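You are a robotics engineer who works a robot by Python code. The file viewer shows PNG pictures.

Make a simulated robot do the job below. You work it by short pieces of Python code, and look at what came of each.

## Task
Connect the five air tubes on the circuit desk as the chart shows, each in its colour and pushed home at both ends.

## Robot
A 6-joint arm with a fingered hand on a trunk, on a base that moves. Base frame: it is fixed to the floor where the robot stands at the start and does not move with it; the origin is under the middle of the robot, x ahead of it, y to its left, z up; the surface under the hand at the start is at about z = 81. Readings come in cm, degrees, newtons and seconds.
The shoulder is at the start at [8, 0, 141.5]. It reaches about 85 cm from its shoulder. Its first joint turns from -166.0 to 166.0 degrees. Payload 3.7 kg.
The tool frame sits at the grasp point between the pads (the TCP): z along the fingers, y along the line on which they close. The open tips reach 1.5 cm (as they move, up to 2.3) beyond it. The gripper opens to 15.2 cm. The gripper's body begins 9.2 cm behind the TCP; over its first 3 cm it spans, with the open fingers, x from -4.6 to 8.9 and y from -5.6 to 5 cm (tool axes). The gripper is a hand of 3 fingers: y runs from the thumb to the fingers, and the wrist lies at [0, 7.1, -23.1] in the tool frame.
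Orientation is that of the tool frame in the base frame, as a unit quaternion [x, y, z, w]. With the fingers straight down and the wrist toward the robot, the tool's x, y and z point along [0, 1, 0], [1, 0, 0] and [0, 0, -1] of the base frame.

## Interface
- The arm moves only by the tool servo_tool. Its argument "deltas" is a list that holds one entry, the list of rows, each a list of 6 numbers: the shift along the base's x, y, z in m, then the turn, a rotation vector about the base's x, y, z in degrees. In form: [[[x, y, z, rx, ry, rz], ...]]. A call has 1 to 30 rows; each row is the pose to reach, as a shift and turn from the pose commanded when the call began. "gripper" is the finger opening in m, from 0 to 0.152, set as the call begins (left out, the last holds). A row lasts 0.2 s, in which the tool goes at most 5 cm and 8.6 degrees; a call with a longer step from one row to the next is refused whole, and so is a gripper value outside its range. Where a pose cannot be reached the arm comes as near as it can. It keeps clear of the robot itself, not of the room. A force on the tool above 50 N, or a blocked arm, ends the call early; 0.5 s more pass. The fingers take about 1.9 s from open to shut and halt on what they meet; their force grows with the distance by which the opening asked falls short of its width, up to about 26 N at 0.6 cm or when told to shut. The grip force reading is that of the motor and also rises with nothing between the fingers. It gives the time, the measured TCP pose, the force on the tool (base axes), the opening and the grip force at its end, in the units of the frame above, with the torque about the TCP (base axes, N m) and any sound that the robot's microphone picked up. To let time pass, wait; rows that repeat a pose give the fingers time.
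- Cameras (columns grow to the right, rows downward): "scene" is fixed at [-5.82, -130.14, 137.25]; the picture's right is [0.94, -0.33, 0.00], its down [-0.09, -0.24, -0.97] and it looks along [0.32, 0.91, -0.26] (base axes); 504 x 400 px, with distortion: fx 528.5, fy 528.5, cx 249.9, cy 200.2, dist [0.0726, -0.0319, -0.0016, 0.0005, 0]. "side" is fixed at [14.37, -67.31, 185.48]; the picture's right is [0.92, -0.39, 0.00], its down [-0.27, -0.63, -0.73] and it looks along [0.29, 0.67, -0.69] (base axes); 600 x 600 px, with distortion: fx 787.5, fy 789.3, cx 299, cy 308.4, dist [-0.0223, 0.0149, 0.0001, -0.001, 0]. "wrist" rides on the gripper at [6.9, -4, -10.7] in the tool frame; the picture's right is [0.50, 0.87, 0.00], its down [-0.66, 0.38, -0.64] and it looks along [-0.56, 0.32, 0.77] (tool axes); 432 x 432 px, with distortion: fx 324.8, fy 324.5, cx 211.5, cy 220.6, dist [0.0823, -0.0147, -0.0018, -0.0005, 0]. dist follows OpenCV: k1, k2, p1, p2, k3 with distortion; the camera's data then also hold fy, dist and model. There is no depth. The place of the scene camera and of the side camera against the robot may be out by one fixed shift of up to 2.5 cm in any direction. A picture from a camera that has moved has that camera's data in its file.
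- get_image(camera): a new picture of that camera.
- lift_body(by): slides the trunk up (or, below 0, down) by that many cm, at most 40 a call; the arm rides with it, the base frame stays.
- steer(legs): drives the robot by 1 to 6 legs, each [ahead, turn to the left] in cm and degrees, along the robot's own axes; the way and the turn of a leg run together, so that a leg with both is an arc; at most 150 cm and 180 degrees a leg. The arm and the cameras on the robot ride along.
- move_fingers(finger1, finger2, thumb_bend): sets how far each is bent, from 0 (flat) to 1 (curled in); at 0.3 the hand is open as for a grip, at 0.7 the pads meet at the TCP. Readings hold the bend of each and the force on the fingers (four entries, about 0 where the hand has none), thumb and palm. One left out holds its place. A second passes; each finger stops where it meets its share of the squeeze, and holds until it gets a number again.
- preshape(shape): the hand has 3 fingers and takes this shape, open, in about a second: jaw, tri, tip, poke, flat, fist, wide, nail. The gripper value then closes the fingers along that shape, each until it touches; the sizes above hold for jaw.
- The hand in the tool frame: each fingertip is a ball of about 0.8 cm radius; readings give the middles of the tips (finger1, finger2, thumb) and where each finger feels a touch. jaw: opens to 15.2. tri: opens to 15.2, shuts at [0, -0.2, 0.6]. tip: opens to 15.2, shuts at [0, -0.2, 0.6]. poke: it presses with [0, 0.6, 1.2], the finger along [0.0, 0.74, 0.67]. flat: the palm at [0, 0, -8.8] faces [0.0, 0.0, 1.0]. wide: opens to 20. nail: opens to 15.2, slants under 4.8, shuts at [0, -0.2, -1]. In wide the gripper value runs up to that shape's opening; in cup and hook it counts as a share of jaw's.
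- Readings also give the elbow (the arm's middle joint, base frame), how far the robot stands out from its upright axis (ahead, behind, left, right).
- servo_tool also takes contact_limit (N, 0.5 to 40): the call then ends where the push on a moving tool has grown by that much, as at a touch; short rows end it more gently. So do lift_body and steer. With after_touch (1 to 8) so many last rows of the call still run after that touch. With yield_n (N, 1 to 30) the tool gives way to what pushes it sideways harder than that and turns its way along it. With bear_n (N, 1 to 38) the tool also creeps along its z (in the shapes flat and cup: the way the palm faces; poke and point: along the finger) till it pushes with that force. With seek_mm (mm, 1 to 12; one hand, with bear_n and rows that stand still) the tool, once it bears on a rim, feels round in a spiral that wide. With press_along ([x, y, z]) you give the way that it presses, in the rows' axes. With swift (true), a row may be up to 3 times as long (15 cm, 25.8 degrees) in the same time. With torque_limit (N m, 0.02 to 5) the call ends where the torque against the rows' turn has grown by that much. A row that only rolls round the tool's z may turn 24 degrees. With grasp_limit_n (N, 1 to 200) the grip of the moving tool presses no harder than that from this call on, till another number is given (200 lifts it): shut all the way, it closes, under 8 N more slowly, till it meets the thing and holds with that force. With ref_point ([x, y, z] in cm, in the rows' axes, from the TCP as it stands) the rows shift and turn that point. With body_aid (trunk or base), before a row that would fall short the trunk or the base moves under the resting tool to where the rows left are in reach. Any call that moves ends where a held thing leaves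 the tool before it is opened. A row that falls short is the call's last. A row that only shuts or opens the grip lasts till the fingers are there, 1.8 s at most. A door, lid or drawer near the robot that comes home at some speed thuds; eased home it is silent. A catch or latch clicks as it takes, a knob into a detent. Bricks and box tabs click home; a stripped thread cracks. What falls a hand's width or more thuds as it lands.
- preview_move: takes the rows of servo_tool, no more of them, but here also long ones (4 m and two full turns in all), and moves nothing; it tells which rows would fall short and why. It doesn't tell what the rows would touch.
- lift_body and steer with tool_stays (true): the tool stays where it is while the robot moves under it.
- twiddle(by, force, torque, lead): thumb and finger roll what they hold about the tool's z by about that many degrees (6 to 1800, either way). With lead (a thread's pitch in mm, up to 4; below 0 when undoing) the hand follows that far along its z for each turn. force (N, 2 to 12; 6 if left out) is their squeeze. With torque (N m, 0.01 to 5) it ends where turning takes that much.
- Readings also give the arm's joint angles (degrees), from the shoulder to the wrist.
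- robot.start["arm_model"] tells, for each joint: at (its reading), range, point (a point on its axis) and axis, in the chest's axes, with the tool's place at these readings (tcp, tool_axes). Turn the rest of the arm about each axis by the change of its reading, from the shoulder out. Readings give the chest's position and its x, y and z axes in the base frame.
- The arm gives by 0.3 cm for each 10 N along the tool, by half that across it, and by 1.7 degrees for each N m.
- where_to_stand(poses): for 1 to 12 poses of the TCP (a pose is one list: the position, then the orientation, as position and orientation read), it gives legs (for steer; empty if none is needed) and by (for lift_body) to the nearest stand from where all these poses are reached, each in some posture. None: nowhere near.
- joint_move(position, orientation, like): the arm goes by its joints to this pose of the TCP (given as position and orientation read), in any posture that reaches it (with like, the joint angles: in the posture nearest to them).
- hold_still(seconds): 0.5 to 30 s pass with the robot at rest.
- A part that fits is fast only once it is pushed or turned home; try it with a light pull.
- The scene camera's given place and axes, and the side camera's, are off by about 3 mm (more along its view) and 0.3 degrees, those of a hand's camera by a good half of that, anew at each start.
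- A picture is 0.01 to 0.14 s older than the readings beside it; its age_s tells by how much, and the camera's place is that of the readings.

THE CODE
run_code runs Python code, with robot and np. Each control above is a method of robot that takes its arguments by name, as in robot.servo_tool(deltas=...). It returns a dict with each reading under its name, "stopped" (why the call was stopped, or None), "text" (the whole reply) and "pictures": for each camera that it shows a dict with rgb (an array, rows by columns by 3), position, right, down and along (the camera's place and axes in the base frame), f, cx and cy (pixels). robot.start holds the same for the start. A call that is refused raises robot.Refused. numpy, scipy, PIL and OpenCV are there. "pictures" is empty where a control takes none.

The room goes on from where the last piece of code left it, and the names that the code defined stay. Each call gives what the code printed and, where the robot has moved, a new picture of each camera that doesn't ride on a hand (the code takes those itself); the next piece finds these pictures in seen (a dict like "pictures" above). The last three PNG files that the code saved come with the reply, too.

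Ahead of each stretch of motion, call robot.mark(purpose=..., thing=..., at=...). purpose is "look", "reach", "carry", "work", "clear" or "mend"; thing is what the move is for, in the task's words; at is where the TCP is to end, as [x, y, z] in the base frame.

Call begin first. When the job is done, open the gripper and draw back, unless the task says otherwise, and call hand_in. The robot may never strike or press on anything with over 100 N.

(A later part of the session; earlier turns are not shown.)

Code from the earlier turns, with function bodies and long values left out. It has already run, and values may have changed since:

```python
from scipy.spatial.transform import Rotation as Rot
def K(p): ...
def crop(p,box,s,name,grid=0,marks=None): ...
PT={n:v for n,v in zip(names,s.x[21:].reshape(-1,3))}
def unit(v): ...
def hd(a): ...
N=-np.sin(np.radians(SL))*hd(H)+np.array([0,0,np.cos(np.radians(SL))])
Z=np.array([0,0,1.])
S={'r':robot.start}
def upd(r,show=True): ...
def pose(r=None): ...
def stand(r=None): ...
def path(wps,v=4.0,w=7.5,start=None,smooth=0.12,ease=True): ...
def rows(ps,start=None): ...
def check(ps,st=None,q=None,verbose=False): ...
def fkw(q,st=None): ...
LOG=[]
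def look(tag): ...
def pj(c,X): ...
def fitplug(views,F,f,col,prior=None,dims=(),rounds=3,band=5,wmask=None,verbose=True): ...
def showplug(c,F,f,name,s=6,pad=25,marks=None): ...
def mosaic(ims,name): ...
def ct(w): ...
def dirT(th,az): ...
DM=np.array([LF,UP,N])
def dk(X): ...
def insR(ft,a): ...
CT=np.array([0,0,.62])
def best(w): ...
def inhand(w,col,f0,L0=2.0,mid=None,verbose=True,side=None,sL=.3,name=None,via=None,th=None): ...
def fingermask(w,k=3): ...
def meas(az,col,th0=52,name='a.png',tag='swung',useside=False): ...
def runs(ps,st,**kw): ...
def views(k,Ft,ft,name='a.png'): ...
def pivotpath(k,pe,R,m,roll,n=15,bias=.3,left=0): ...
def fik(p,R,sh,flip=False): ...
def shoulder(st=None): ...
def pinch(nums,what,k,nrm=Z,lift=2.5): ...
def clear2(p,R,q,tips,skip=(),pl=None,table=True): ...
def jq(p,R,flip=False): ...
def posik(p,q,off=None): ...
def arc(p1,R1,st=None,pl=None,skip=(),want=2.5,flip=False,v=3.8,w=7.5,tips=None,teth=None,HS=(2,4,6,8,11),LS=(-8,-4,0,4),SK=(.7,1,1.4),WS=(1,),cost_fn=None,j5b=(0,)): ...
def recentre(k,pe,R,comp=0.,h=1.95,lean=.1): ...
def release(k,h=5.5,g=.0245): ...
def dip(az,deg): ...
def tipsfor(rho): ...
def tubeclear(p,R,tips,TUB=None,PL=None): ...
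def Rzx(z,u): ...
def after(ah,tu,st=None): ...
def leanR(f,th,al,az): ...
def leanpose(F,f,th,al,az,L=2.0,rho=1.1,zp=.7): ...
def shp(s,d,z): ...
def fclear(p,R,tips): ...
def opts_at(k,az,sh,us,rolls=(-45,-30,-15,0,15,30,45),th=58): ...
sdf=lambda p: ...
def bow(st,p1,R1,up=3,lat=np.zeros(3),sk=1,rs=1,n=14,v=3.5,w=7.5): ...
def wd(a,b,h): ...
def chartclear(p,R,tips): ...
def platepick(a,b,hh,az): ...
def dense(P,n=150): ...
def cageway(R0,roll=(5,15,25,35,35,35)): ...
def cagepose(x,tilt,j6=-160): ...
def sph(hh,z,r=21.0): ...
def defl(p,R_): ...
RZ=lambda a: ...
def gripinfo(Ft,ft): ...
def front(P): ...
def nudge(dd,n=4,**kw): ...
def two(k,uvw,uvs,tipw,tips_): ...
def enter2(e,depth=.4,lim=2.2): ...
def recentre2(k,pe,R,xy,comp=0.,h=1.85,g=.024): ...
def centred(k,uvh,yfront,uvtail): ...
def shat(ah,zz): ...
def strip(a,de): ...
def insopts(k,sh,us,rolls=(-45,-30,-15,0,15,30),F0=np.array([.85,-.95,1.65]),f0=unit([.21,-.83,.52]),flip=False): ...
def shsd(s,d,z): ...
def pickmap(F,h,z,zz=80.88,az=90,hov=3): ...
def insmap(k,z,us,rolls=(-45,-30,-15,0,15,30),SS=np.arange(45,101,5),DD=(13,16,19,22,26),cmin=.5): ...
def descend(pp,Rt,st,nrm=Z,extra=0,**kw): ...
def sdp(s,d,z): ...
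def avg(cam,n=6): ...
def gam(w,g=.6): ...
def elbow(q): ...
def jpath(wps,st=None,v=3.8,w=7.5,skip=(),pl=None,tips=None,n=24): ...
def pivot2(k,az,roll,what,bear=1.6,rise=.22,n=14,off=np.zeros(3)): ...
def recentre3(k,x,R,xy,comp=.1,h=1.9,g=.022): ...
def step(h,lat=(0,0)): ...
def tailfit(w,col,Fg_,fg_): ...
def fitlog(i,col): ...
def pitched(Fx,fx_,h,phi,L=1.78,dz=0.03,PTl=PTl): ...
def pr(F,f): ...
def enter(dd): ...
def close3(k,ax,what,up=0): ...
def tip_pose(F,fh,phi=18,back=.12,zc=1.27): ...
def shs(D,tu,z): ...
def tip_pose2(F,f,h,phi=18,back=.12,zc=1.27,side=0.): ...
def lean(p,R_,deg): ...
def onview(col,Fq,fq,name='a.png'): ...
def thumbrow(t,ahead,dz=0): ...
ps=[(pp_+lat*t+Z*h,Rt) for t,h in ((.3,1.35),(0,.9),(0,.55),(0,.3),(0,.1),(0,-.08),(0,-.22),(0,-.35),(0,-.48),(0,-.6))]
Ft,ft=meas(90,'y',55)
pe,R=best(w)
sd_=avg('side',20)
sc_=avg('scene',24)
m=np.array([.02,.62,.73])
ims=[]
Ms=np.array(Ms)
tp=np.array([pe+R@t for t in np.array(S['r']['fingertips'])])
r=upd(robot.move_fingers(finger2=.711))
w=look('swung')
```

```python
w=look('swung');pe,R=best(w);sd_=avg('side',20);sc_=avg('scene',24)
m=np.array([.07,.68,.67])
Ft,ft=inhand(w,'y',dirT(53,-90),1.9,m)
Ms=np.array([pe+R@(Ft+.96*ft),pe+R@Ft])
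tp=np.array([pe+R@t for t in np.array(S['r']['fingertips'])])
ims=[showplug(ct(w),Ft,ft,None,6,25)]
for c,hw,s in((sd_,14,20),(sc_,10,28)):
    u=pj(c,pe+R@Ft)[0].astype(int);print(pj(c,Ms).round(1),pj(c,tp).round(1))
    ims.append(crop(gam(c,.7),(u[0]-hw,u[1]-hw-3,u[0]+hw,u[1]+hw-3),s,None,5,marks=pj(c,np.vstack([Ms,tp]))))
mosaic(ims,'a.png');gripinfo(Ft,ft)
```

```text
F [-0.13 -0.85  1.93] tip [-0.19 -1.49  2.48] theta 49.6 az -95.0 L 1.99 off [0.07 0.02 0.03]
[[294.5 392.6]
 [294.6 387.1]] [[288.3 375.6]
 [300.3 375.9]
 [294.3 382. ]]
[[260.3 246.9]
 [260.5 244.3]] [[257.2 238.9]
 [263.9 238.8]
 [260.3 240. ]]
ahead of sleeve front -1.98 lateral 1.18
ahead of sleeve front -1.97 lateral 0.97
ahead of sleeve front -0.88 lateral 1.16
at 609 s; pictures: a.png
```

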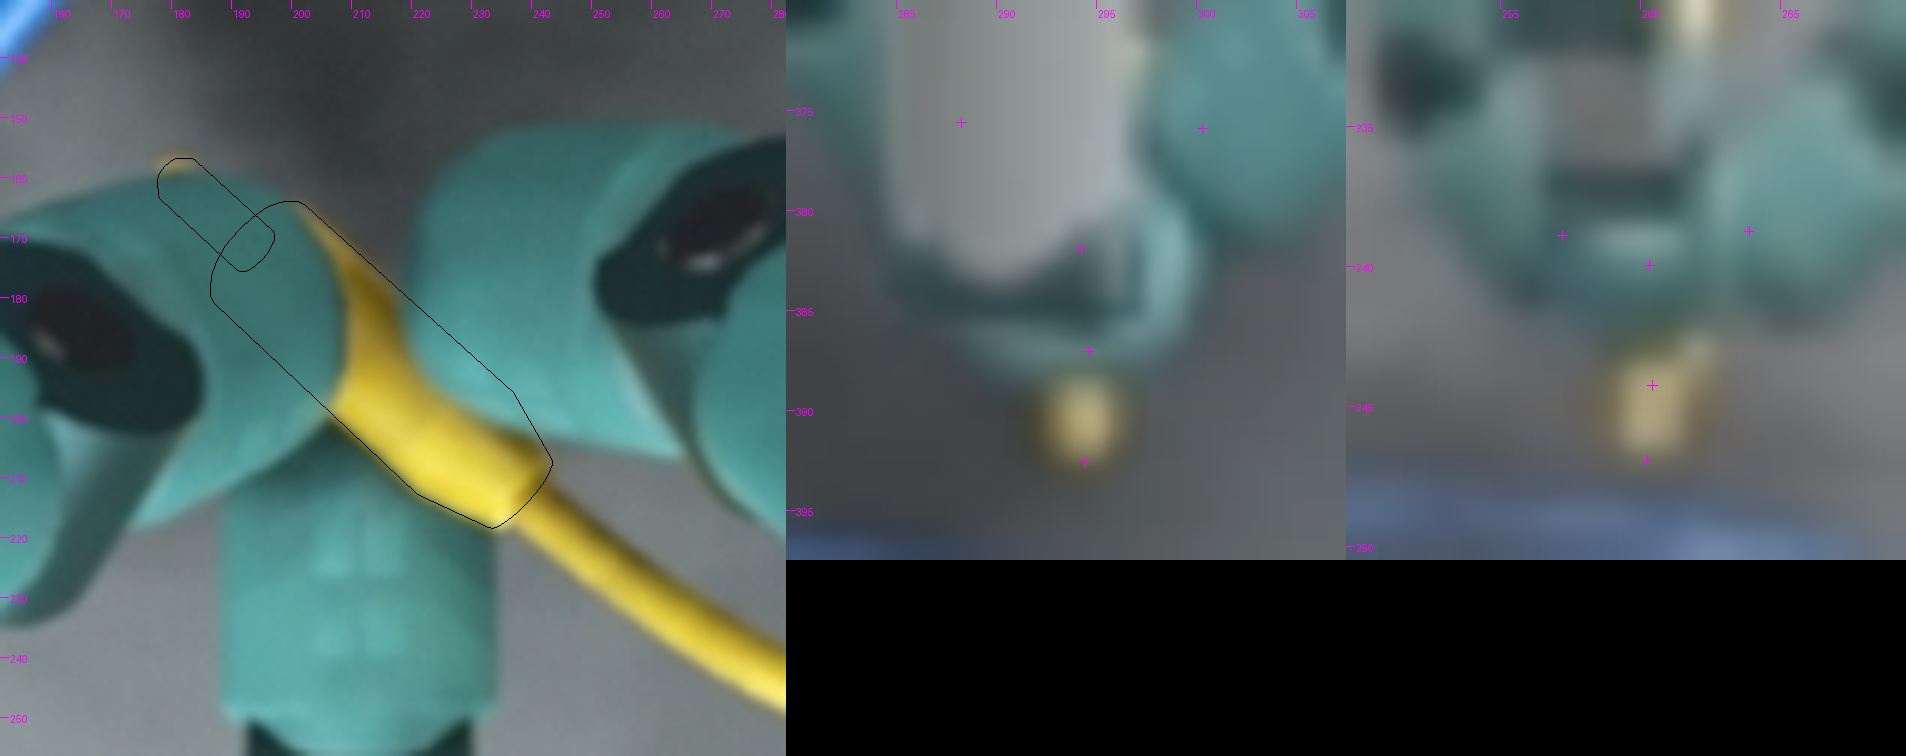

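```python
k='Bout'
print(sdf(shoulder()),stand())
for D in (0,5,10):
  for z in (137.4,141,144,147):
    print(D,z,insopts(k,shat(D,z),range(120,241,15),F0=Ft,f0=ft))
```

```text
(np.float64(53.04762065864262), np.float64(26.070112558020803)) (5.76, 6.01, np.float64(94.37585489270111), 137.39)
0 137.4 ['u120 j3=46 j6=130 r(-45, 30) c0.9', 'u135 j3=59 j6=114 r(-45, 15) c1.2', 'u150 j3=69 j6=98 r(-45, 0) c1.2', 'u165 j3=79 j6=81 r(-45, -15) c1.2', 'u180 j3=87 j6=63 r(-45, -30) c1.2', 'u195 j3=93 j6=43 r(-45, -45) c1.2']
0 141 ['u120 j3=27 j6=137 r(-45, 30) c0.9', 'u135 j3=46 j6=119 r(-45, 30) c1.2', 'u150 j3=59 j6=102 r(-45, 30) c1.2', 'u165 j3=69 j6=85 r(-45, 15) c1.2', 'u180 j3=78 j6=66 r(-45, 0) c1.2', 'u195 j3=85 j6=46 r(-45, -15) c1.2', 'u210 j3=90 j6=24 r(-45, -30) c1.2', 'u225 j3=92 j6=1 r(-45, -45) c1.2']
0 144 ['u135 j3=29 j6=126 r(-45, 30) c1.2', 'u150 j3=48 j6=107 r(-45, 30) c1.2', 'u165 j3=60 j6=89 r(-45, 30) c1.2', 'u180 j3=69 j6=70 r(-45, 30) c1.2', 'u195 j3=77 j6=49 r(-45, 30) c1.2', 'u210 j3=82 j6=26 r(-45, 30) c1.2', 'u225 j3=85 j6=2 r(-45, 30) c1.2', 'u240 j3=86 j6=-20 r(-45, 30) c1.2']
0 147 ['u150 j3=30 j6=115 r(-45, 30) c1.2', 'u165 j3=48 j6=94 r(-45, 30) c1.2', 'u180 j3=59 j6=74 r(-45, 30) c1.2', 'u195 j3=67 j6=52 r(-45, 30) c1.2', 'u210 j3=73 j6=28 r(-45, 30) c1.2', 'u225 j3=77 j6=4 r(-45, 30) c1.2', 'u240 j3=78 j6=-19 r(-45, 30) c1.2']
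5 137.4 ['u120 j3=66 j6=123 r(-45, 30) c0.9', 'u135 j3=75 j6=109 r(-45, 15) c1.2', 'u150 j3=83 j6=94 r(-45, 0) c1.2', 'u165 j3=90 j6=77 r(-45, -15) c1.2', 'u180 j3=96 j6=59 r(-45, -30) c1.2', 'u195 j3=101 j6=38 r(-45, -45) c1.2']
5 141 ['u120 j3=56 j6=127 r(-45, 30) c0.9', 'u135 j3=65 j6=113 r(-45, 30) c1.2', 'u150 j3=74 j6=97 r(-45, 15) c1.2', 'u165 j3=81 j6=81 r(-45, 0) c1.2', 'u180 j3=88 j6=62 r(-45, -15) c1.2', 'u195 j3=93 j6=41 r(-45, -30) c1.2', 'u210 j3=97 j6=18 r(-45, -45) c1.2']
5 144 ['u120 j3=44 j6=132 r(-45, 30) c0.9', 'u135 j3=55 j6=117 r(-45, 30) c1.2', 'u150 j3=65 j6=101 r(-45, 30) c1.2', 'u165 j3=73 j6=84 r(-45, 15) c1.2', 'u180 j3=80 j6=65 r(-45, 0) c1.2', 'u195 j3=86 j6=43 r(-45, -15) c1.2', 'u210 j3=90 j6=19 r(-45, -30) c1.2', 'u225 j3=92 j6=-5 r(-45, -45) c1.2', 'u240 j3=92 j6=-28 r(30, 30) c1.2']
5 147 ['u120 j3=23 j6=140 r(-45, 30) c0.9', 'u135 j3=42 j6=122 r(-45, 30) c1.2', 'u150 j3=54 j6=106 r(-45, 30) c1.2', 'u165 j3=64 j6=88 r(-45, 30) c1.2', 'u180 j3=71 j6=69 r(-45, 30) c1.2', 'u195 j3=77 j6=46 r(-45, 30) c1.2', 'u210 j3=82 j6=21 r(-45, 30) c1.2', 'u225 j3=84 j6=-4 r(-45, 30) c1.2', 'u240 j3=85 j6=-28 r(-45, 30) c1.2']
10 137.4 ['u120 j3=80 j6=118 r(-45, 15) c0.9', 'u135 j3=87 j6=105 r(-45, 0) c1.2', 'u150 j3=93 j6=90 r(-45, -15) c1.2', 'u165 j3=99 j6=73 r(-45, -30) c1.2', 'u180 j3=104 j6=54 r(-45, -45) c1.2']
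10 141 ['u120 j3=72 j6=122 r(-45, 30) c0.9', 'u135 j3=78 j6=108 r(-45, 15) c1.2', 'u150 j3=85 j6=93 r(-45, 0) c1.2', 'u165 j3=91 j6=76 r(-45, -15) c1.2', 'u180 j3=96 j6=57 r(-45, -30) c1.2', 'u195 j3=100 j6=35 r(-45, -45) c1.2']
10 144 ['u120 j3=63 j6=126 r(-45, 30) c0.9', 'u135 j3=70 j6=112 r(-45, 30) c1.2', 'u150 j3=77 j6=96 r(-45, 15) c1.2', 'u165 j3=83 j6=79 r(-45, 0) c1.2', 'u180 j3=89 j6=60 r(-45, -15) c1.2', 'u195 j3=93 j6=37 r(-45, -30) c1.2', 'u210 j3=96 j6=11 r(-45, -45) c1.2', 'u240 j3=97 j6=-38 r(30, 30) c1.2']
10 147 ['u120 j3=52 j6=130 r(-45, 30) c0.9', 'u135 j3=60 j6=116 r(-45, 30) c1.2', 'u150 j3=68 j6=100 r(-45, 30) c1.2', 'u165 j3=75 j6=83 r(-45, 15) c1.2', 'u180 j3=80 j6=63 r(-45, 0) c1.2', 'u195 j3=85 j6=39 r(-45, -15) c1.2', 'u210 j3=88 j6=12 r(-45, -30) c1.2', 'u225 j3=89 j6=-14 r(-45, 30) c1.2', 'u240 j3=89 j6=-39 r(15, 30) c1.2']
at 609 s; pictures: none, as the robot has not moved
```

```python
m=np.array([.07,.68,.67])
for z in (137.4,141):
 for u in (135,150,165):
  for ro in (-45,-30,-15):
    Ri=insR(ft,u);p=PT[k]+.65*N-Ri@Ft;pp=pivotpath(k,p,Ri,m,ro,n=6)
    seq=[(p+1.6*N,Ri),(p,Ri)]+pp+[(pp[-1][0]+5*N,pp[-1][1])]
    Q=np.array([fik(a,b,shat(0,z))[0] for a,b in seq])
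    print(z,u,ro,'j3',Q[:,2].min().round(),'j5',Q[:,4].round().tolist(),'j6',Q[[0,-1],5].round(),'j4',Q[[0,-1],3].round())
u=150;Ri=insR(ft,u);ph=PT[k]+1.3*N-Ri@(Ft+.96*ft)
ps,st=arc(ph,Ri,pl=(Ft,ft),skip=[k],teth=(PT['Y'],30))
sd_=avg('side',8);crop(sd_,(130,180,340,420),4,'a.png',20,marks=pj(sd_,np.array([p for p,R in ps])))
```

```text
137.4 135 -45 j3 59.0 j5 [-83.0, -79.0, -80.0, -82.0, -82.0, -77.0, -72.0, -68.0, -78.0] j6 [113. 132.] j4 [-28.  16.]
137.4 135 -30 j3 59.0 j5 [-83.0, -79.0, -80.0, -83.0, -84.0, -82.0, -79.0, -77.0, -86.0] j6 [113. 118.] j4 [-28.  23.]
137.4 135 -15 j3 59.0 j5 [-83.0, -79.0, -81.0, -83.0, -86.0, -87.0, -87.0, -86.0, -95.0] j6 [113. 106.] j4 [-28.  27.]
137.4 150 -45 j3 70.0 j5 [-83.0, -80.0, -82.0, -84.0, -86.0, -84.0, -80.0, -77.0, -86.0] j6 [ 97. 118.] j4 [-28.  23.]
137.4 150 -30 j3 70.0 j5 [-83.0, -80.0, -82.0, -85.0, -88.0, -88.0, -87.0, -86.0, -95.0] j6 [ 97. 106.] j4 [-28.  27.]
137.4 150 -15 j3 70.0 j5 [-83.0, -80.0, -82.0, -86.0, -90.0, -94.0, -95.0, -95.0, -104.0] j6 [97. 94.] j4 [-28.  29.]
137.4 165 -45 j3 79.0 j5 [-83.0, -79.0, -82.0, -87.0, -90.0, -90.0, -88.0, -86.0, -95.0] j6 [ 81. 106.] j4 [-26.  27.]
137.4 165 -30 j3 79.0 j5 [-83.0, -79.0, -82.0, -87.0, -93.0, -95.0, -96.0, -95.0, -104.0] j6 [81. 94.] j4 [-26.  28.]
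137.4 165 -15 j3 79.0 j5 [-83.0, -79.0, -82.0, -88.0, -95.0, -100.0, -103.0, -104.0, -113.0] j6 [81. 83.] j4 [-26.  28.]
141 135 -45 j3 47.0 j5 [-75.0, -70.0, -72.0, -74.0, -74.0, -70.0, -65.0, -61.0, -71.0] j6 [118. 130.] j4 [-29.  17.]
141 135 -30 j3 47.0 j5 [-75.0, -70.0, -72.0, -75.0, -76.0, -75.0, -72.0, -70.0, -80.0] j6 [118. 115.] j4 [-29.  23.]
141 135 -15 j3 47.0 j5 [-75.0, -70.0, -72.0, -75.0, -78.0, -80.0, -80.0, -80.0, -89.0] j6 [118. 103.] j4 [-29.  27.]
141 150 -45 j3 60.0 j5 [-76.0, -72.0, -74.0, -77.0, -78.0, -76.0, -73.0, -70.0, -80.0] j6 [101. 115.] j4 [-28.  23.]
141 150 -30 j3 60.0 j5 [-76.0, -72.0, -74.0, -77.0, -80.0, -81.0, -81.0, -80.0, -89.0] j6 [101. 103.] j4 [-28.  27.]
141 150 -15 j3 60.0 j5 [-76.0, -72.0, -74.0, -78.0, -83.0, -86.0, -88.0, -89.0, -98.0] j6 [101.  91.] j4 [-28.  28.]
141 165 -45 j3 70.0 j5 [-75.0, -72.0, -75.0, -79.0, -83.0, -83.0, -81.0, -80.0, -89.0] j6 [ 84. 103.] j4 [-27.  27.]
141 165 -30 j3 70.0 j5 [-75.0, -72.0, -75.0, -80.0, -85.0, -88.0, -89.0, -89.0, -98.0] j6 [84. 91.] j4 [-27.  28.]
141 165 -15 j3 70.0 j5 [-75.0, -72.0, -75.0, -80.0, -87.0, -93.0, -96.0, -97.0, -107.0] j6 [84. 79.] j4 [-27.  27.]
Traceback (most recent call last):
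  File "code466", line 10, in <module>
    ps,st=arc(ph,Ri,pl=(Ft,ft),skip=[k],teth=(PT['Y'],30))
          ~~~^^^^^^^^^^^^^^^^^^^^^^^^^^^^^^^^^^^^^^^^^^^^^
  File "code152", line 32, in arc
    cost,ln,hh,ll,sk,ws,jb,W,cl=min(res,key=lambda x:x[0]);print('qa',qa.round(),'qb',qb.round(),'bow',hh,ll,sk,ws,jb,'len %.0f cost %.0f'%(ln,cost))
                                ~~~^^^^^^^^^^^^^^^^^^^^^^^
ValueError: min() iterable argument is empty
at 609 s; pictures: none, as the robot has not moved
```

```python
st=best(LOG[-1]);qa=jq(*st);qb=jq(ph,Ri);print(qa.round(),qb.round(),ph,Ri[:,2],Ri[:,1])
T=np.linspace(0,1,11)
for hh,ll in ((4,0),(8,-4),(11,-8)):
    q=qa.copy();o=[]
    for t in T:
        p=st[0]+(ph-st[0])*t+Z*hh*np.sin(np.pi*t)+hd(13)*ll*np.sin(np.pi*t)
        q=q.copy();q[3:]=qa[3:]+(qb-qa)[3:]*t;q,e=posik(p,q);R_=fkw(q)[1];o.append((int(q[2]),round(e,2),int(np.degrees(np.arccos(-R_[2,2])))))
    print(hh,ll,o)
print(np.degrees(Rot.from_matrix(Ri@st[1].T).as_rotvec()))
```

```text
[  84.   36.   50.  -31. -111.  -55.] [ 18.  21.  74. -28. -83.  97.] [33.94 52.73 90.45] [ 0.91 -0.18 -0.38] [ 0.31 -0.34  0.89]
4 0 [(49, np.float64(0.0), 0), (11, np.float64(0.0), 11), (-4, np.float64(0.0), 16), (-15, np.float64(0.0), 23), (-23, np.float64(0.01), 30), (-27, np.float64(0.0), 38), (-27, np.float64(0.0), 46), (-25, np.float64(0.0), 54), (-18, np.float64(0.0), 62), (-8, np.float64(0.01), 67), (6, np.float64(0.0), 70)]
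8 -4 [(49, np.float64(0.0), 0), (4, np.float64(0.0), 14), (-15, np.float64(0.0), 20), (-29, np.float64(0.0), 26), (-37, np.float64(0.01), 32), (-41, np.float64(0.0), 40), (-41, np.float64(0.0), 47), (-37, np.float64(0.0), 55), (-29, np.float64(0.0), 62), (-15, np.float64(0.01), 68), (6, np.float64(0.0), 70)]
11 -8 [(49, np.float64(0.0), 0), (-1, np.float64(0.01), 17), (-23, np.float64(0.0), 24), (-38, np.float64(0.0), 29), (-48, np.float64(0.01), 35), (-53, np.float64(0.0), 42), (-52, np.float64(0.0), 49), (-47, np.float64(0.0), 56), (-36, np.float64(0.0), 63), (-20, np.float64(0.01), 68), (6, np.float64(0.0), 70)]
[ 39.13 -61.45 -75.75]
at 609 s; pictures: none, as the robot has not moved
```

```python
def sarc(p1,R1,st=None,pl=None,skip=(),want=2.5,tips=None,HS=(2,4,6,8,11),LS=(-10,-7,-4,0,4),SK=(.7,1,1.4),WS=(.6,.8,1,1.3),teth=None,v=3.8,w=7.5,jm=2,cost_fn=None):
    "bowed line with the hand turning the shortest way"
    st=st or best(LOG[-1]);tips=tips or S['r']['fingertips'];T=np.linspace(0,1,15)[1:];rv=Rot.from_matrix(R1@st[1].T).as_rotvec()
    c0=clear2(*st,jq(*st),tips,skip,pl)[0];c1=clear2(p1,R1,jq(p1,R1),tips,skip,pl)[0];res=[]
    for hh in HS:
     for ll in LS:
      for sk in SK:
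       for ws in WS:
        W=[(st[0]+(p1-st[0])*t+Z*hh*np.sin(np.pi*t**sk)+hd(13)*ll*np.sin(np.pi*t),Rot.from_rotvec(rv*t**ws).as_matrix()@st[1]) for t in T]
        Qs=np.array([jq(*x) for x in W])
        if np.isnan(Qs).any() or Qs[:,4].min()<-115+jm*0 or Qs[:,2].min()<17 or np.abs(Qs[:,5]).max()>168 or np.abs(np.diff(Qs,axis=0)).max()>40: continue
        P=np.vstack([st[0],[x[0] for x in W]]);ln=np.linalg.norm(np.diff(P,axis=0),axis=1).sum()
        cl=[clear2(p,R,q,tips,skip,pl) for (p,R),q in zip(W,Qs)]
        need=np.minimum(want,np.minimum(c0+.3*np.linalg.norm(P[1:]-P[0],axis=1),c1+.3*np.linalg.norm(P[1:]-P[-1],axis=1)))
        pen=np.maximum(need-np.array([c[0] for c in cl]),0).max()*40+2*abs(np.log(ws))
        if teth is not None: pen+=max(0,np.linalg.norm(P-teth[0],axis=1).max()-teth[1])*20
        if cost_fn: pen+=cost_fn(P)
        res.append((ln+pen,ln,hh,ll,sk,ws,W,cl,Qs))
    print(len(res),'candidates')
    cost,ln,hh,ll,sk,ws,W,cl,Qs=min(res,key=lambda x:x[0]);print('bow',hh,ll,sk,ws,'len %.0f cost %.0f'%(ln,cost),'j5',Qs[:,4].round().tolist())
    print([(round(float(c),1),n) for c,n in cl]);ps=path(W,v=v,w=w,start=st);check(ps);print(np.array([dk(p+R@CT)[0] for p,R in ps[::2]]).round().astype(int).tolist())
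    return ps,st
rv=Rot.from_matrix(Ri@st[1].T).as_rotvec()
for ws in (.6,1):
  for hh,ll in ((2,0),(4,-4),(4,4)):
    print(ws,hh,ll,[jq(st[0]+(ph-st[0])*t+Z*hh*np.sin(np.pi*t)+hd(13)*ll*np.sin(np.pi*t),Rot.from_rotvec(rv*t**ws).as_matrix()@st[1])[[2,4]].round().tolist() for t in np.linspace(0,1,9)])
try: ps,st=sarc(ph,Ri,pl=(Ft,ft),skip=[k],teth=(PT['Y'],30))
except Exception as e: print(e)
```

```text
0.6 2 0 [[50.0, -111.0], [84.0, -118.0], [98.0, -117.0], [105.0, -112.0], [107.0, -106.0], [105.0, -99.0], [99.0, -94.0], [89.0, -88.0], [74.0, -83.0]]
0.6 4 -4 [[50.0, -111.0], [90.0, -121.0], [106.0, -121.0], [115.0, -117.0], [117.0, -111.0], [114.0, -105.0], [105.0, -98.0], [92.0, -91.0], [74.0, -83.0]]
0.6 4 4 [[50.0, -111.0], [81.0, -118.0], [93.0, -117.0], [100.0, -114.0], [103.0, -108.0], [102.0, -101.0], [97.0, -95.0], [88.0, -89.0], [74.0, -83.0]]
1 2 0 [[50.0, -111.0], [72.0, -120.0], [87.0, -124.0], [97.0, -124.0], [103.0, -118.0], [105.0, -110.0], [101.0, -100.0], [91.0, -91.0], [74.0, -83.0]]
1 4 -4 [[50.0, -111.0], [78.0, -123.0], [96.0, -130.0], [108.0, -130.0], [114.0, -125.0], [114.0, -116.0], [107.0, -105.0], [94.0, -94.0], [74.0, -83.0]]
1 4 4 [[50.0, -111.0], [68.0, -120.0], [81.0, -124.0], [91.0, -124.0], [98.0, -120.0], [101.0, -112.0], [99.0, -102.0], [90.0, -92.0], [74.0, -83.0]]
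0 candidates
min() iterable argument is empty
at 609 s; pictures: none, as the robot has not moved
```

```python
def qarc(p1,R1,st=None,pl=None,skip=(),want=2.5,tips=None,B2=(-12,-8,-4,0,4,8),B3=(0,8,16,24,32),B1=(-8,0,8),B5=(0,6),teth=None,v=3.8,w=7.5,cost_fn=None,W6=(1,)):
    "even in all joints, with bows"
    st=st or best(LOG[-1]);tips=tips or S['r']['fingertips'];T=np.linspace(0,1,15)[1:];qa=jq(*st);qb=jq(p1,R1)
    ea=st[0]-fkw(qa)[0];eb=p1-fkw(qb)[0]
    c0=clear2(*st,qa,tips,skip,pl)[0];c1=clear2(p1,R1,qb,tips,skip,pl)[0];res=[]
    for b1 in B1:
     for b2 in B2:
      for b3 in B3:
       for b5 in B5:
        for w6 in W6:
         Qs=np.array([qa+(qb-qa)*np.array([t,t,t,t,t,t**w6])+np.sin(np.pi*t)*np.array([b1,b2,b3,0,b5,0]) for t in T]);W=[fkw(q) for q in Qs];W=[(p+ea*(1-t)+eb*t,R) for (p,R),t in zip(W,T)]
         P=np.vstack([st[0],[x[0] for x in W]]);ln=np.linalg.norm(np.diff(P,axis=0),axis=1).sum()
         if P[:,2].min()<min(P[0,2],P[-1,2])-.05: continue
         cl=[clear2(p,R,q,tips,skip,pl) for (p,R),q in zip(W,Qs)]
         need=np.minimum(want,np.minimum(c0+.3*np.linalg.norm(P[1:]-P[0],axis=1),c1+.3*np.linalg.norm(P[1:]-P[-1],axis=1)))
         pen=np.maximum(need-np.array([c[0] for c in cl]),0).max()*40
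         if teth is not None: pen+=max(0,np.linalg.norm(P-teth[0],axis=1).max()-teth[1])*20
         if cost_fn: pen+=cost_fn(P)
         res.append((ln+pen,ln,b1,b2,b3,b5,w6,W,cl,Qs))
    cost,ln,b1,b2,b3,b5,w6,W,cl,Qs=min(res,key=lambda x:x[0]);print(len(res),'bow',b1,b2,b3,b5,w6,'len %.0f cost %.0f'%(ln,cost));W[-1]=(p1,R1)
    print([(round(float(c),1),n) for c,n in cl]);ps=path(W,v=v,w=w,start=st);check(ps);print(np.array([dk(p+R@CT)[0] for p,R in ps[::2]]).round().astype(int).tolist())
    return ps,st
ps,st=qarc(ph,Ri,pl=(Ft,ft),skip=[k],teth=(PT['Y'],30),B3=(0,10,20,30,40),B2=(-15,-10,-5,0,5,10))
print([int(np.degrees(np.arccos(-R_[2,2]))) for p,R_ in ps])
sd_=avg('side',8);crop(sd_,(130,180,340,420),4,'a.png',20,marks=pj(sd_,np.array([p for p,R in ps])))
```

```text
126 bow -8 -5 40 0 1 len 72 cost 74
[(3.3, 'table'), (7.4, 'table'), (3.2, 'archY'), (2.5, 'archY'), (4.6, 'archA'), (6.8, 'archX'), (8.0, 'archA'), (8.6, 'archA'), (8.2, 'archX'), (7.4, 'archX'), (6.2, 'archX'), (4.2, 'archX'), (3.3, 'archX'), (2.0, 'box2')]
rows 23 worst 0.0 maxstep 11.0 min [  18.   21.   50.  -31. -111.  -54.] max [ 84.  36. 103. -28. -83.  97.] end [ 18.  21.  74. -28. -83.  97.]
[[-24, -3, -5], [-21, 2, -5], [-16, 7, -2], [-11, 11, 1], [-6, 13, 5], [-1, 14, 10], [4, 14, 14], [8, 11, 16], [12, 6, 14], [14, 1, 10], [14, -5, 6], [14, -8, 4]]
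[3, 8, 15, 22, 29, 36, 42, 49, 55, 61, 66, 71, 75, 78, 80, 80, 78, 76, 74, 71, 69, 68, 67]
at 609 s; pictures: a.png
```

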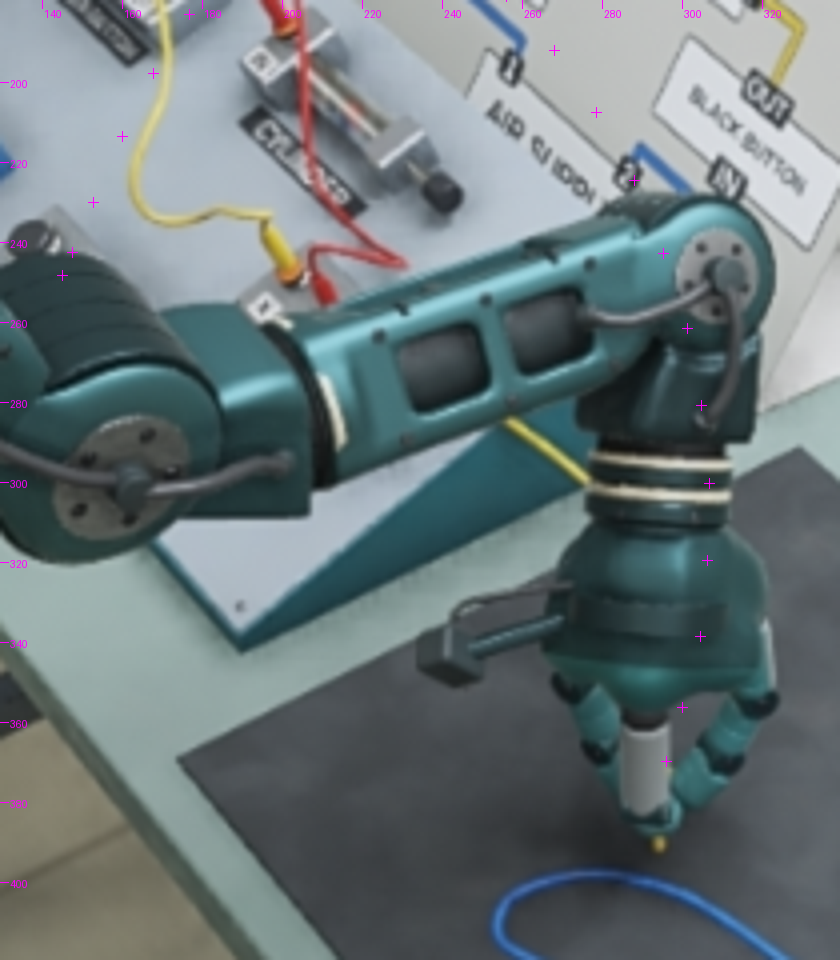

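```python
def sarc(p1,R1,st=None,pl=None,skip=(),want=2.5,tips=None,HS=(2,4,6,8,11),LS=(-10,-7,-4,0,4),SK=(.7,1,1.4),WS=(.8,1,1.3),BS=(0,10,20,30),teth=None,v=3.8,w=7.5,cost_fn=None):
    "bowed line with the hand turning the shortest way, leaning outward on the way by BS"
    st=st or best(LOG[-1]);tips=tips or S['r']['fingertips'];T=np.linspace(0,1,15)[1:];rv=Rot.from_matrix(R1@st[1].T).as_rotvec();sh=shoulder()
    c0=clear2(*st,jq(*st),tips,skip,pl)[0];c1=clear2(p1,R1,jq(p1,R1),tips,skip,pl)[0];res=[];lim=min(-112,jq(*st)[4]-.5,jq(p1,R1)[4]-.5)
    for hh in HS:
     for ll in LS:
      for sk in SK:
       P_=[st[0]+(p1-st[0])*t+Z*hh*np.sin(np.pi*t**sk)+hd(13)*ll*np.sin(np.pi*t) for t in T]
       for ws in WS:
        for bs in BS:
         W=[(p,Rot.from_rotvec(unit(np.cross(p-sh,Z))*np.radians(bs)*np.sin(np.pi*t**.75)).as_matrix()@Rot.from_rotvec(rv*t**ws).as_matrix()@st[1]) for t,p in zip(T,P_)]
         Qs=np.array([jq(*x) for x in W])
         if np.isnan(Qs).any() or Qs[:,4].min()<lim or Qs[:,2].min()<17 or Qs[:,2].max()>142 or np.abs(Qs[:,5]).max()>168 or np.abs(np.diff(Qs,axis=0)).max()>40: continue
         P=np.vstack([st[0],P_]);ln=np.linalg.norm(np.diff(P,axis=0),axis=1).sum()
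         cl=[clear2(p,R,q,tips,skip,pl) for (p,R),q in zip(W,Qs)]
         need=np.minimum(want,np.minimum(c0+.3*np.linalg.norm(P[1:]-P[0],axis=1),c1+.3*np.linalg.norm(P[1:]-P[-1],axis=1)))
         pen=np.maximum(need-np.array([c[0] for c in cl]),0).max()*40+2*abs(np.log(ws))+.05*bs
         if teth is not None: pen+=max(0,np.linalg.norm(P-teth[0],axis=1).max()-teth[1])*20
         if cost_fn: pen+=cost_fn(P)
         res.append((ln+pen,ln,hh,ll,sk,ws,bs,W,cl,Qs));break
    print(len(res),'candidates')
    cost,ln,hh,ll,sk,ws,bs,W,cl,Qs=min(res,key=lambda x:x[0]);print('bow',hh,ll,sk,ws,bs,'len %.0f cost %.0f'%(ln,cost),'j5',Qs[:,4].round().tolist());W[-1]=(p1,R1)
    print([(round(float(c),1),n) for c,n in cl]);ps=path(W,v=v,w=w,start=st);check(ps);print(np.array([dk(p+R@CT)[0] for p,R in ps[::2]]).round().astype(int).tolist())
    return ps,st
ps,st=sarc(ph,Ri,pl=(Ft,ft),skip=[k],teth=(PT['Y'],30),HS=(4,6,8,11),LS=(-7,-4,0))
print([int(np.degrees(np.arccos(-R_[2,2]))) for p,R_ in ps])
crop(sd_,(130,180,340,420),4,'a.png',20,marks=pj(sd_,np.array([p for p,R in ps])))
```

```text
8 candidates
bow 6 -4 1.4 0.8 30 len 43 cost 54 j5 [-112.0, -106.0, -99.0, -91.0, -85.0, -80.0, -78.0, -79.0, -80.0, -83.0, -85.0, -86.0, -85.0, -83.0]
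[(1.2, 'table'), (2.5, 'table'), (3.9, 'table'), (5.5, 'table'), (7.0, 'table'), (7.1, 'archY'), (5.8, 'archY'), (5.4, 'archY'), (5.8, 'archY'), (5.3, 'archX'), (3.9, 'archX'), (3.5, 'archX'), (3.3, 'box2'), (2.0, 'box2')]
rows 19 worst 0.01 maxstep 15.0 min [  18.  -16.   50.  -31. -113.  -54.] max [ 84.  36. 121.  -8. -78.  97.] end [ 18.  21.  74. -28. -83.  97.]
[[-25, -4, -5], [-23, -5, -5], [-21, -5, -3], [-18, -6, -2], [-14, -7, 1], [-10, -7, 4], [-4, -8, 6], [3, -8, 7], [10, -8, 5], [14, -8, 4]]
[3, 8, 15, 22, 28, 35, 41, 48, 53, 59, 63, 67, 69, 69, 69, 67, 67, 67, 67]
at 609 s; pictures: a.png
```

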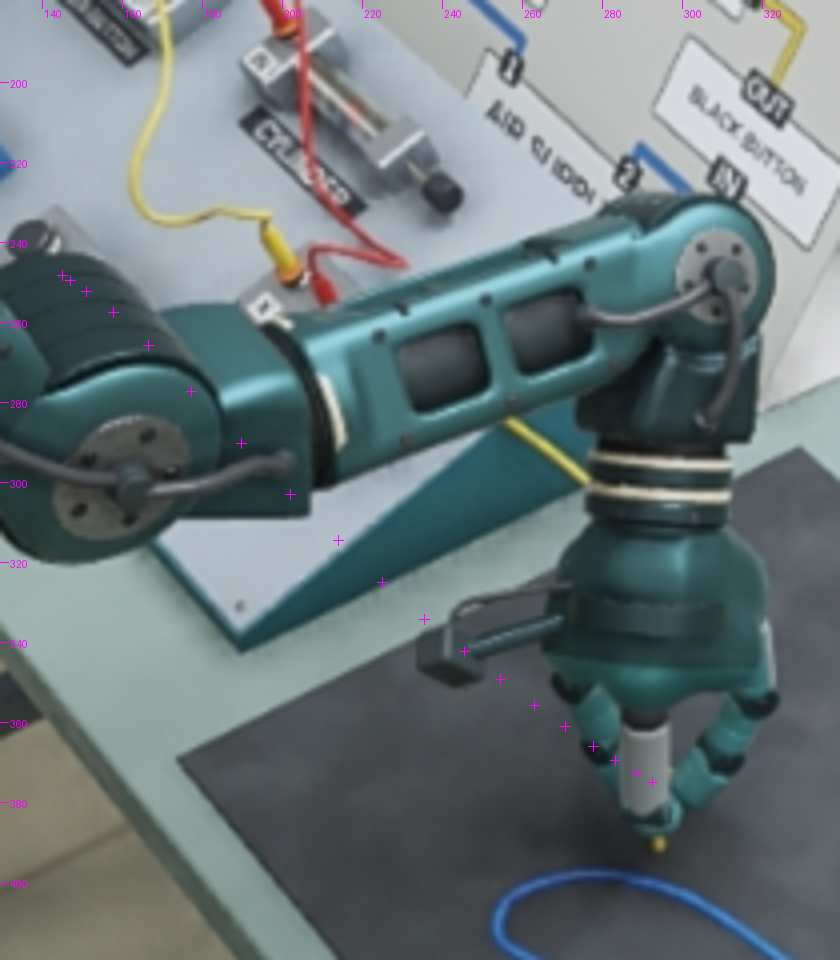

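```python
pv=robot.preview_move(deltas=[rows(ps,st)]);print(pv['text'][:400])
if 'short' not in pv['text'] or 'no row' in pv['text'].lower() or 'none' in pv['text'].lower():
    robot.mark(purpose='carry',thing='yellow tube, second plug, to BLACK BUTTON OUT',at=ph.tolist())
    r=runs(ps,st)
    w,c,sd_,sc_=views(k,Ft,ft)
```

```text
every row is in reach
fingertips at the last pose, as now bent (base frame): [[35.4, 53.4, 91.0], [34.7, 51.5, 90.5], [34.3, 53.0, 89.4]]
{'stopped': None, 'time': 612.8, 'position': [34.33, 52.84, 90.62], 'wrist_force': [-0.6, 0.1, -0.3], 'moment': [0.03, 0.02, -0.01], 'finger_gap': 0.68, 'grasp_force': 9.3, 'bend': [0.66, 0.69, 0.69], 'finger forces': [8.9, 9.0, 0.1, 0.0, 0.8, 0.0], 'fingertips': [[1.21, 0.67, 0.82], [-0.89, 0.52, 0.68], [-0.02, -1.06, 0.74]], 'joint angles': [18.9, 20.9, 0.0, 74.6, -27.6, -83.3, 96.4]}
  > touch: [[0.61, 0.71, 0.72], [-0.31, 0.57, 0.73], [0.1, -0.66, 1.26]]
  > joints allow a turn about the tool's z of: [60.0, -70.0]
tip-port (a,b,h) [0.04 0.48 1.37] dir [-0.  0. -1.]
[[180.0, 159.3], [194.1, 172.3], [152.7, 147.2]]
[[157.5, 254.3], [155.4, 251.4], [158.5, 260.1]]
[[190.7, 198.6], [189.8, 196.3], [190.9, 202.4]]
at 613 s; pictures: scene, side, a.png
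```

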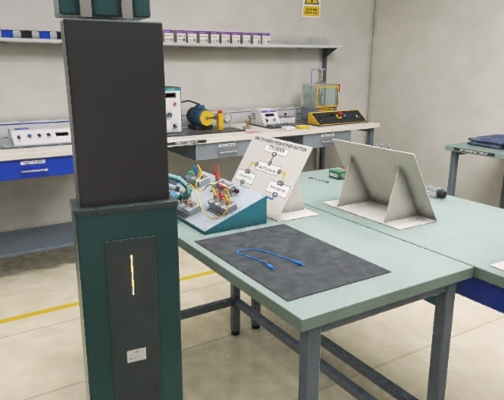

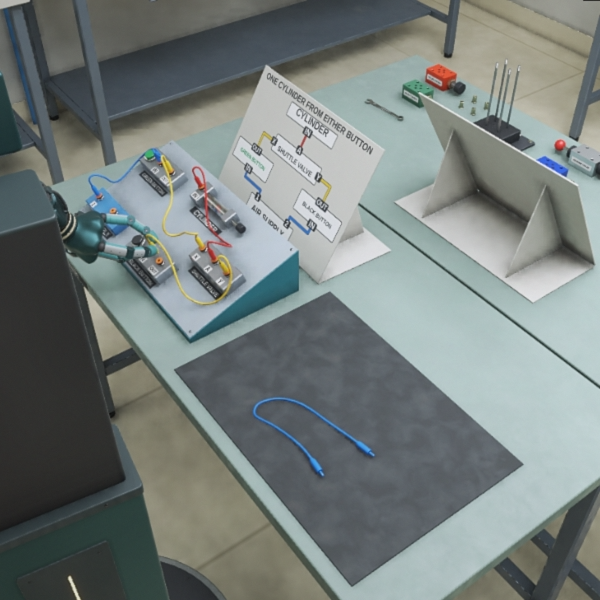

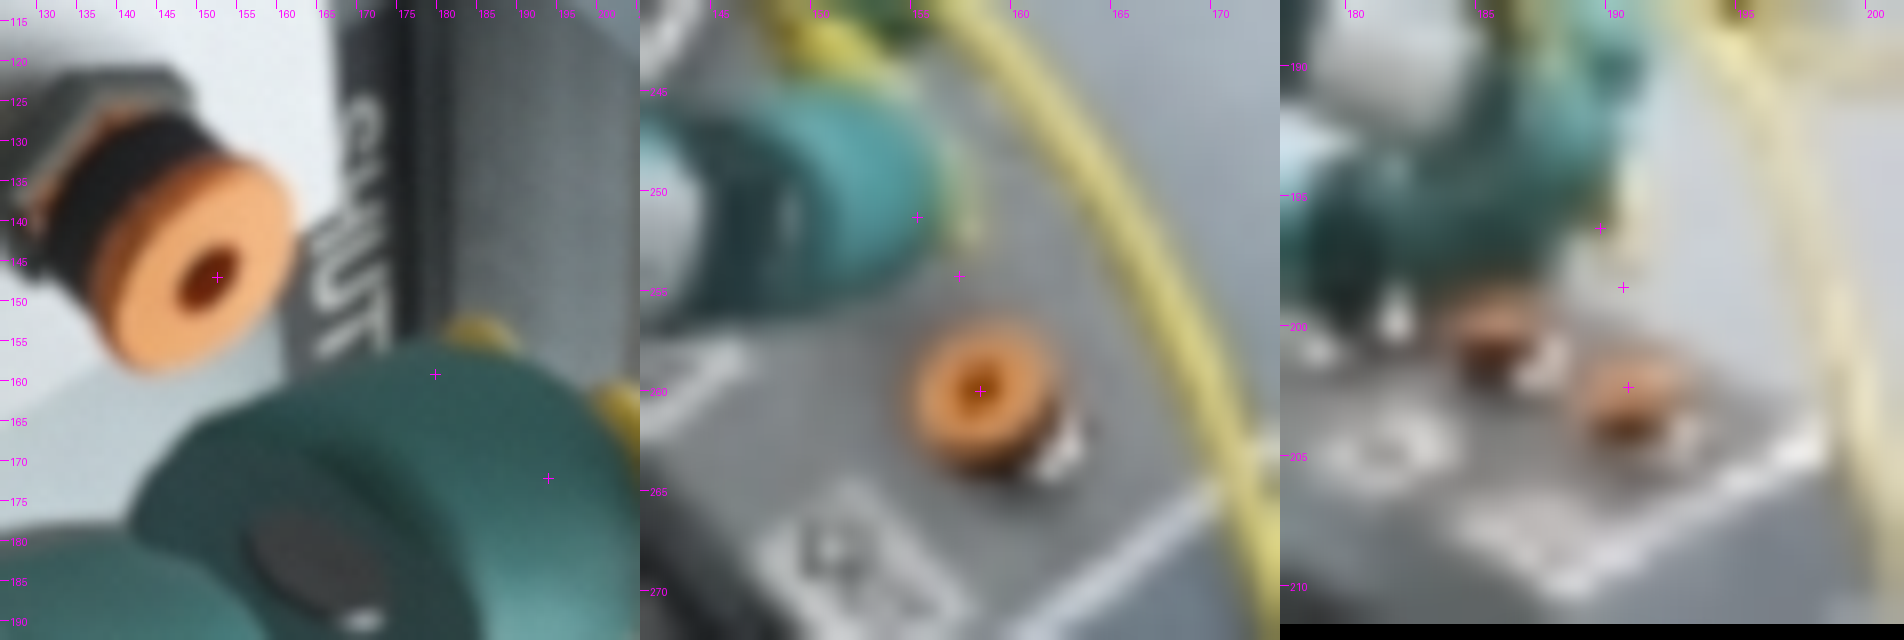

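```python
w=look('at Bout');pe,R=best(w);sd_=avg('side',20);sc_=avg('scene',24);print(pe,pose()[0])
m=np.array([.13,.62,.74])
Ft2,ft2=inhand(w,'y',dirT(45,-90),1.95,m);gripinfo(Ft2,ft2)
M=np.array([pe+R@(Ft2+.96*ft2),pe+R@Ft2,PT[k]]);print((M[0]-M[2])@DM.T,(R@ft2)@DM.T)
ims=[showplug(ct(w),Ft2,ft2,None,6,25)]
for c,hw,s in((sd_,14,20),(sc_,10,28)):
    u=pj(c,M[0])[0].astype(int);print(pj(c,M).round(1))
    ims.append(crop(c,(u[0]-hw,u[1]-hw,u[0]+hw,u[1]+hw),s,None,5,marks=pj(c,M)))
mosaic(ims,'a.png');crop(w,(0,0,432,432),2,'b.png',20)
```

```text
[34.34 52.86 90.67] [34.33 52.84 90.62]
F [ 0.15 -0.87  1.75] tip [ 0.16 -1.57  2.23] theta 55.6 az -88.6 L 1.80 off [0.02 0.01 0.01]
ahead of sleeve front -1.78 lateral 1.11
ahead of sleeve front -1.77 lateral 1.00
ahead of sleeve front -0.42 lateral 0.95
[0.48 0.45 1.49] [ 0.13 -0.04 -0.99]
[[156.  252.9]
 [154.5 250.2]
 [158.5 260.1]]
[[190.  198. ]
 [189.4 195.8]
 [190.9 202.4]]
at 613 s; pictures: a.png, b.png
```

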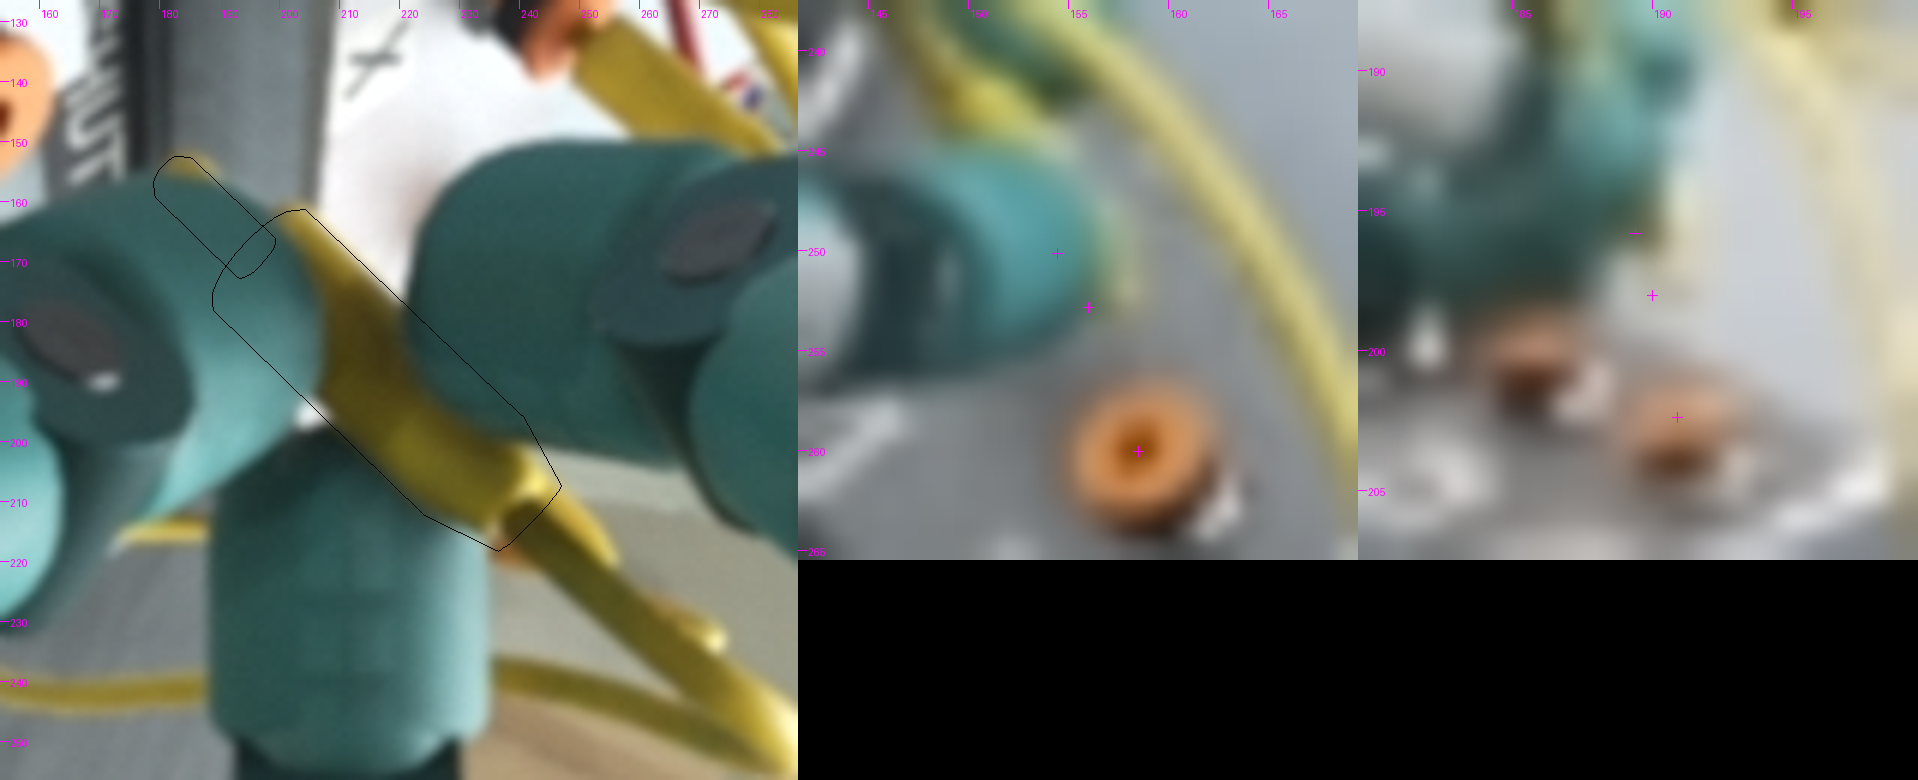

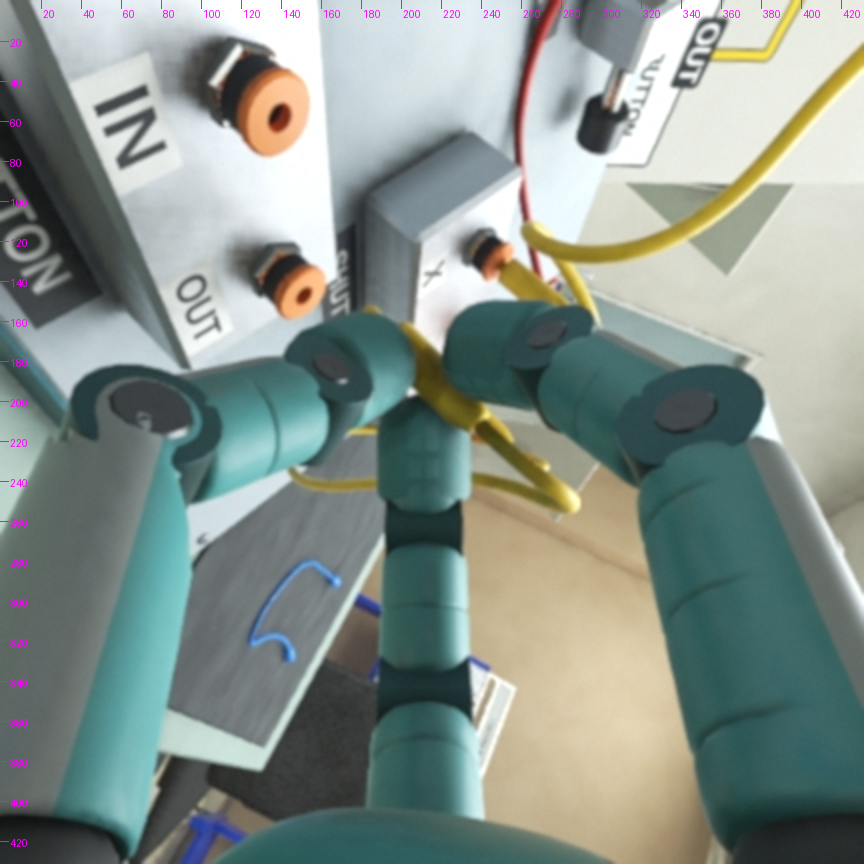

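```python
def tfit(w,col,m,th0,tipw=None,latT=1.15):
    tp=np.array(w['tips'])
    def pr(F,f):
        d=m-F;e=d-(d@f)*f;t=tp[2]-F;l=np.linalg.norm(t-(t@f)*f);o=np.r_[np.tile(e/.12,20),[(l-latT)/.05]*20]
        if tipw is not None: o=np.r_[o,np.tile((pj(ct(w),F+.96*f)[0]-tipw)/1.,20)]
        return o
    f0=dirT(th0,-90);F,f=fitplug([ct(w)],m+1.9*f0,f0,col,pr,wmask=[fingermask(w,5)],verbose=False,band=4)
    print('F',F,'tip',F+.96*f,'th %.1f az %.1f L %.2f'%(np.degrees(np.arccos(f[2])),np.degrees(np.arctan2(f[1],f[0])),(F-m)@f),pj(ct(w),F+.96*f));return F,f
Ft2,ft2=tfit(w,'y',m,47)
tipT=Ft2+.96*ft2
e,e0=two(k,np.array([151.4,147.3]),np.array([158.5,259.9]),np.array([183.3,156.3]),np.array([157.7,253.0]))
print((R@ft2)@DM.T,pj(sd_,pe+R@tipT),pj(sc_,pe+R@tipT))
mosaic([showplug(gam(ct(w),.7),Ft2,ft2,None,8,20),crop(gam(w,.8),(225,100,300,165),9,None,5),crop(sd_,(150,243,166,265),28,None,1)],'a.png')
```

```text
F [ 0.   -0.82  2.03] tip [-0.04 -1.55  2.66] th 49.3 az -93.4 L 1.94 [[182.18 155.81]]
tip-port [0.12 0.7  1.36] (readings only [0.12 0.65 1.33] )
two-view [0.17 0.68 1.45] [-0.1   0.04  0.1  -0.2 ]
[ 0.02  0.02 -1.  ] [[158.03 253.72]] [[191.05 198.41]]
at 613 s; pictures: none, as the robot has not moved
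```

```python
Ft,ft=Ft2,ft2
r=nudge([-.14,-.68,-.88])
w,c,sd_,sc_=views(k,Ft,ft)
```

```text
{'stopped': None, 'time': 613.8, 'position': [33.86, 52.54, 89.55], 'wrist_force': [-0.6, -0.2, 0.6], 'moment': [-0.01, 0.01, 0.01], 'finger_gap': 0.68, 'grasp_force': 8.8, 'bend': [0.66, 0.69, 0.69], 'finger forces': [8.9, 8.9, 0.0, 0.1, 0.8, 0.0], 'fingertips': [[1.21, 0.67, 0.82], [-0.89, 0.52, 0.68], [-0.02, -1.06, 0.74]], 'joint angles': [18.4, 20.1, 0.0, 73.2, -27.7, -81.5, 97.7]}
  > touch: [[0.57, 0.69, 0.76], [-0.27, 0.62, 0.7], [0.08, -0.69, 1.16]]
  > joints allow a turn about the tool's z of: [60.0, -70.0]
tip-port (a,b,h) [-0.06 -0.28  0.43] dir [ 0.02  0.01 -1.  ]
[[182.2, 155.8], [196.1, 169.1], [180.5, 146.1]]
[[156.6, 259.8], [154.6, 257.0], [158.5, 260.1]]
[[189.9, 201.8], [189.1, 199.5], [190.9, 202.4]]
at 614 s; pictures: scene, side, a.png
```

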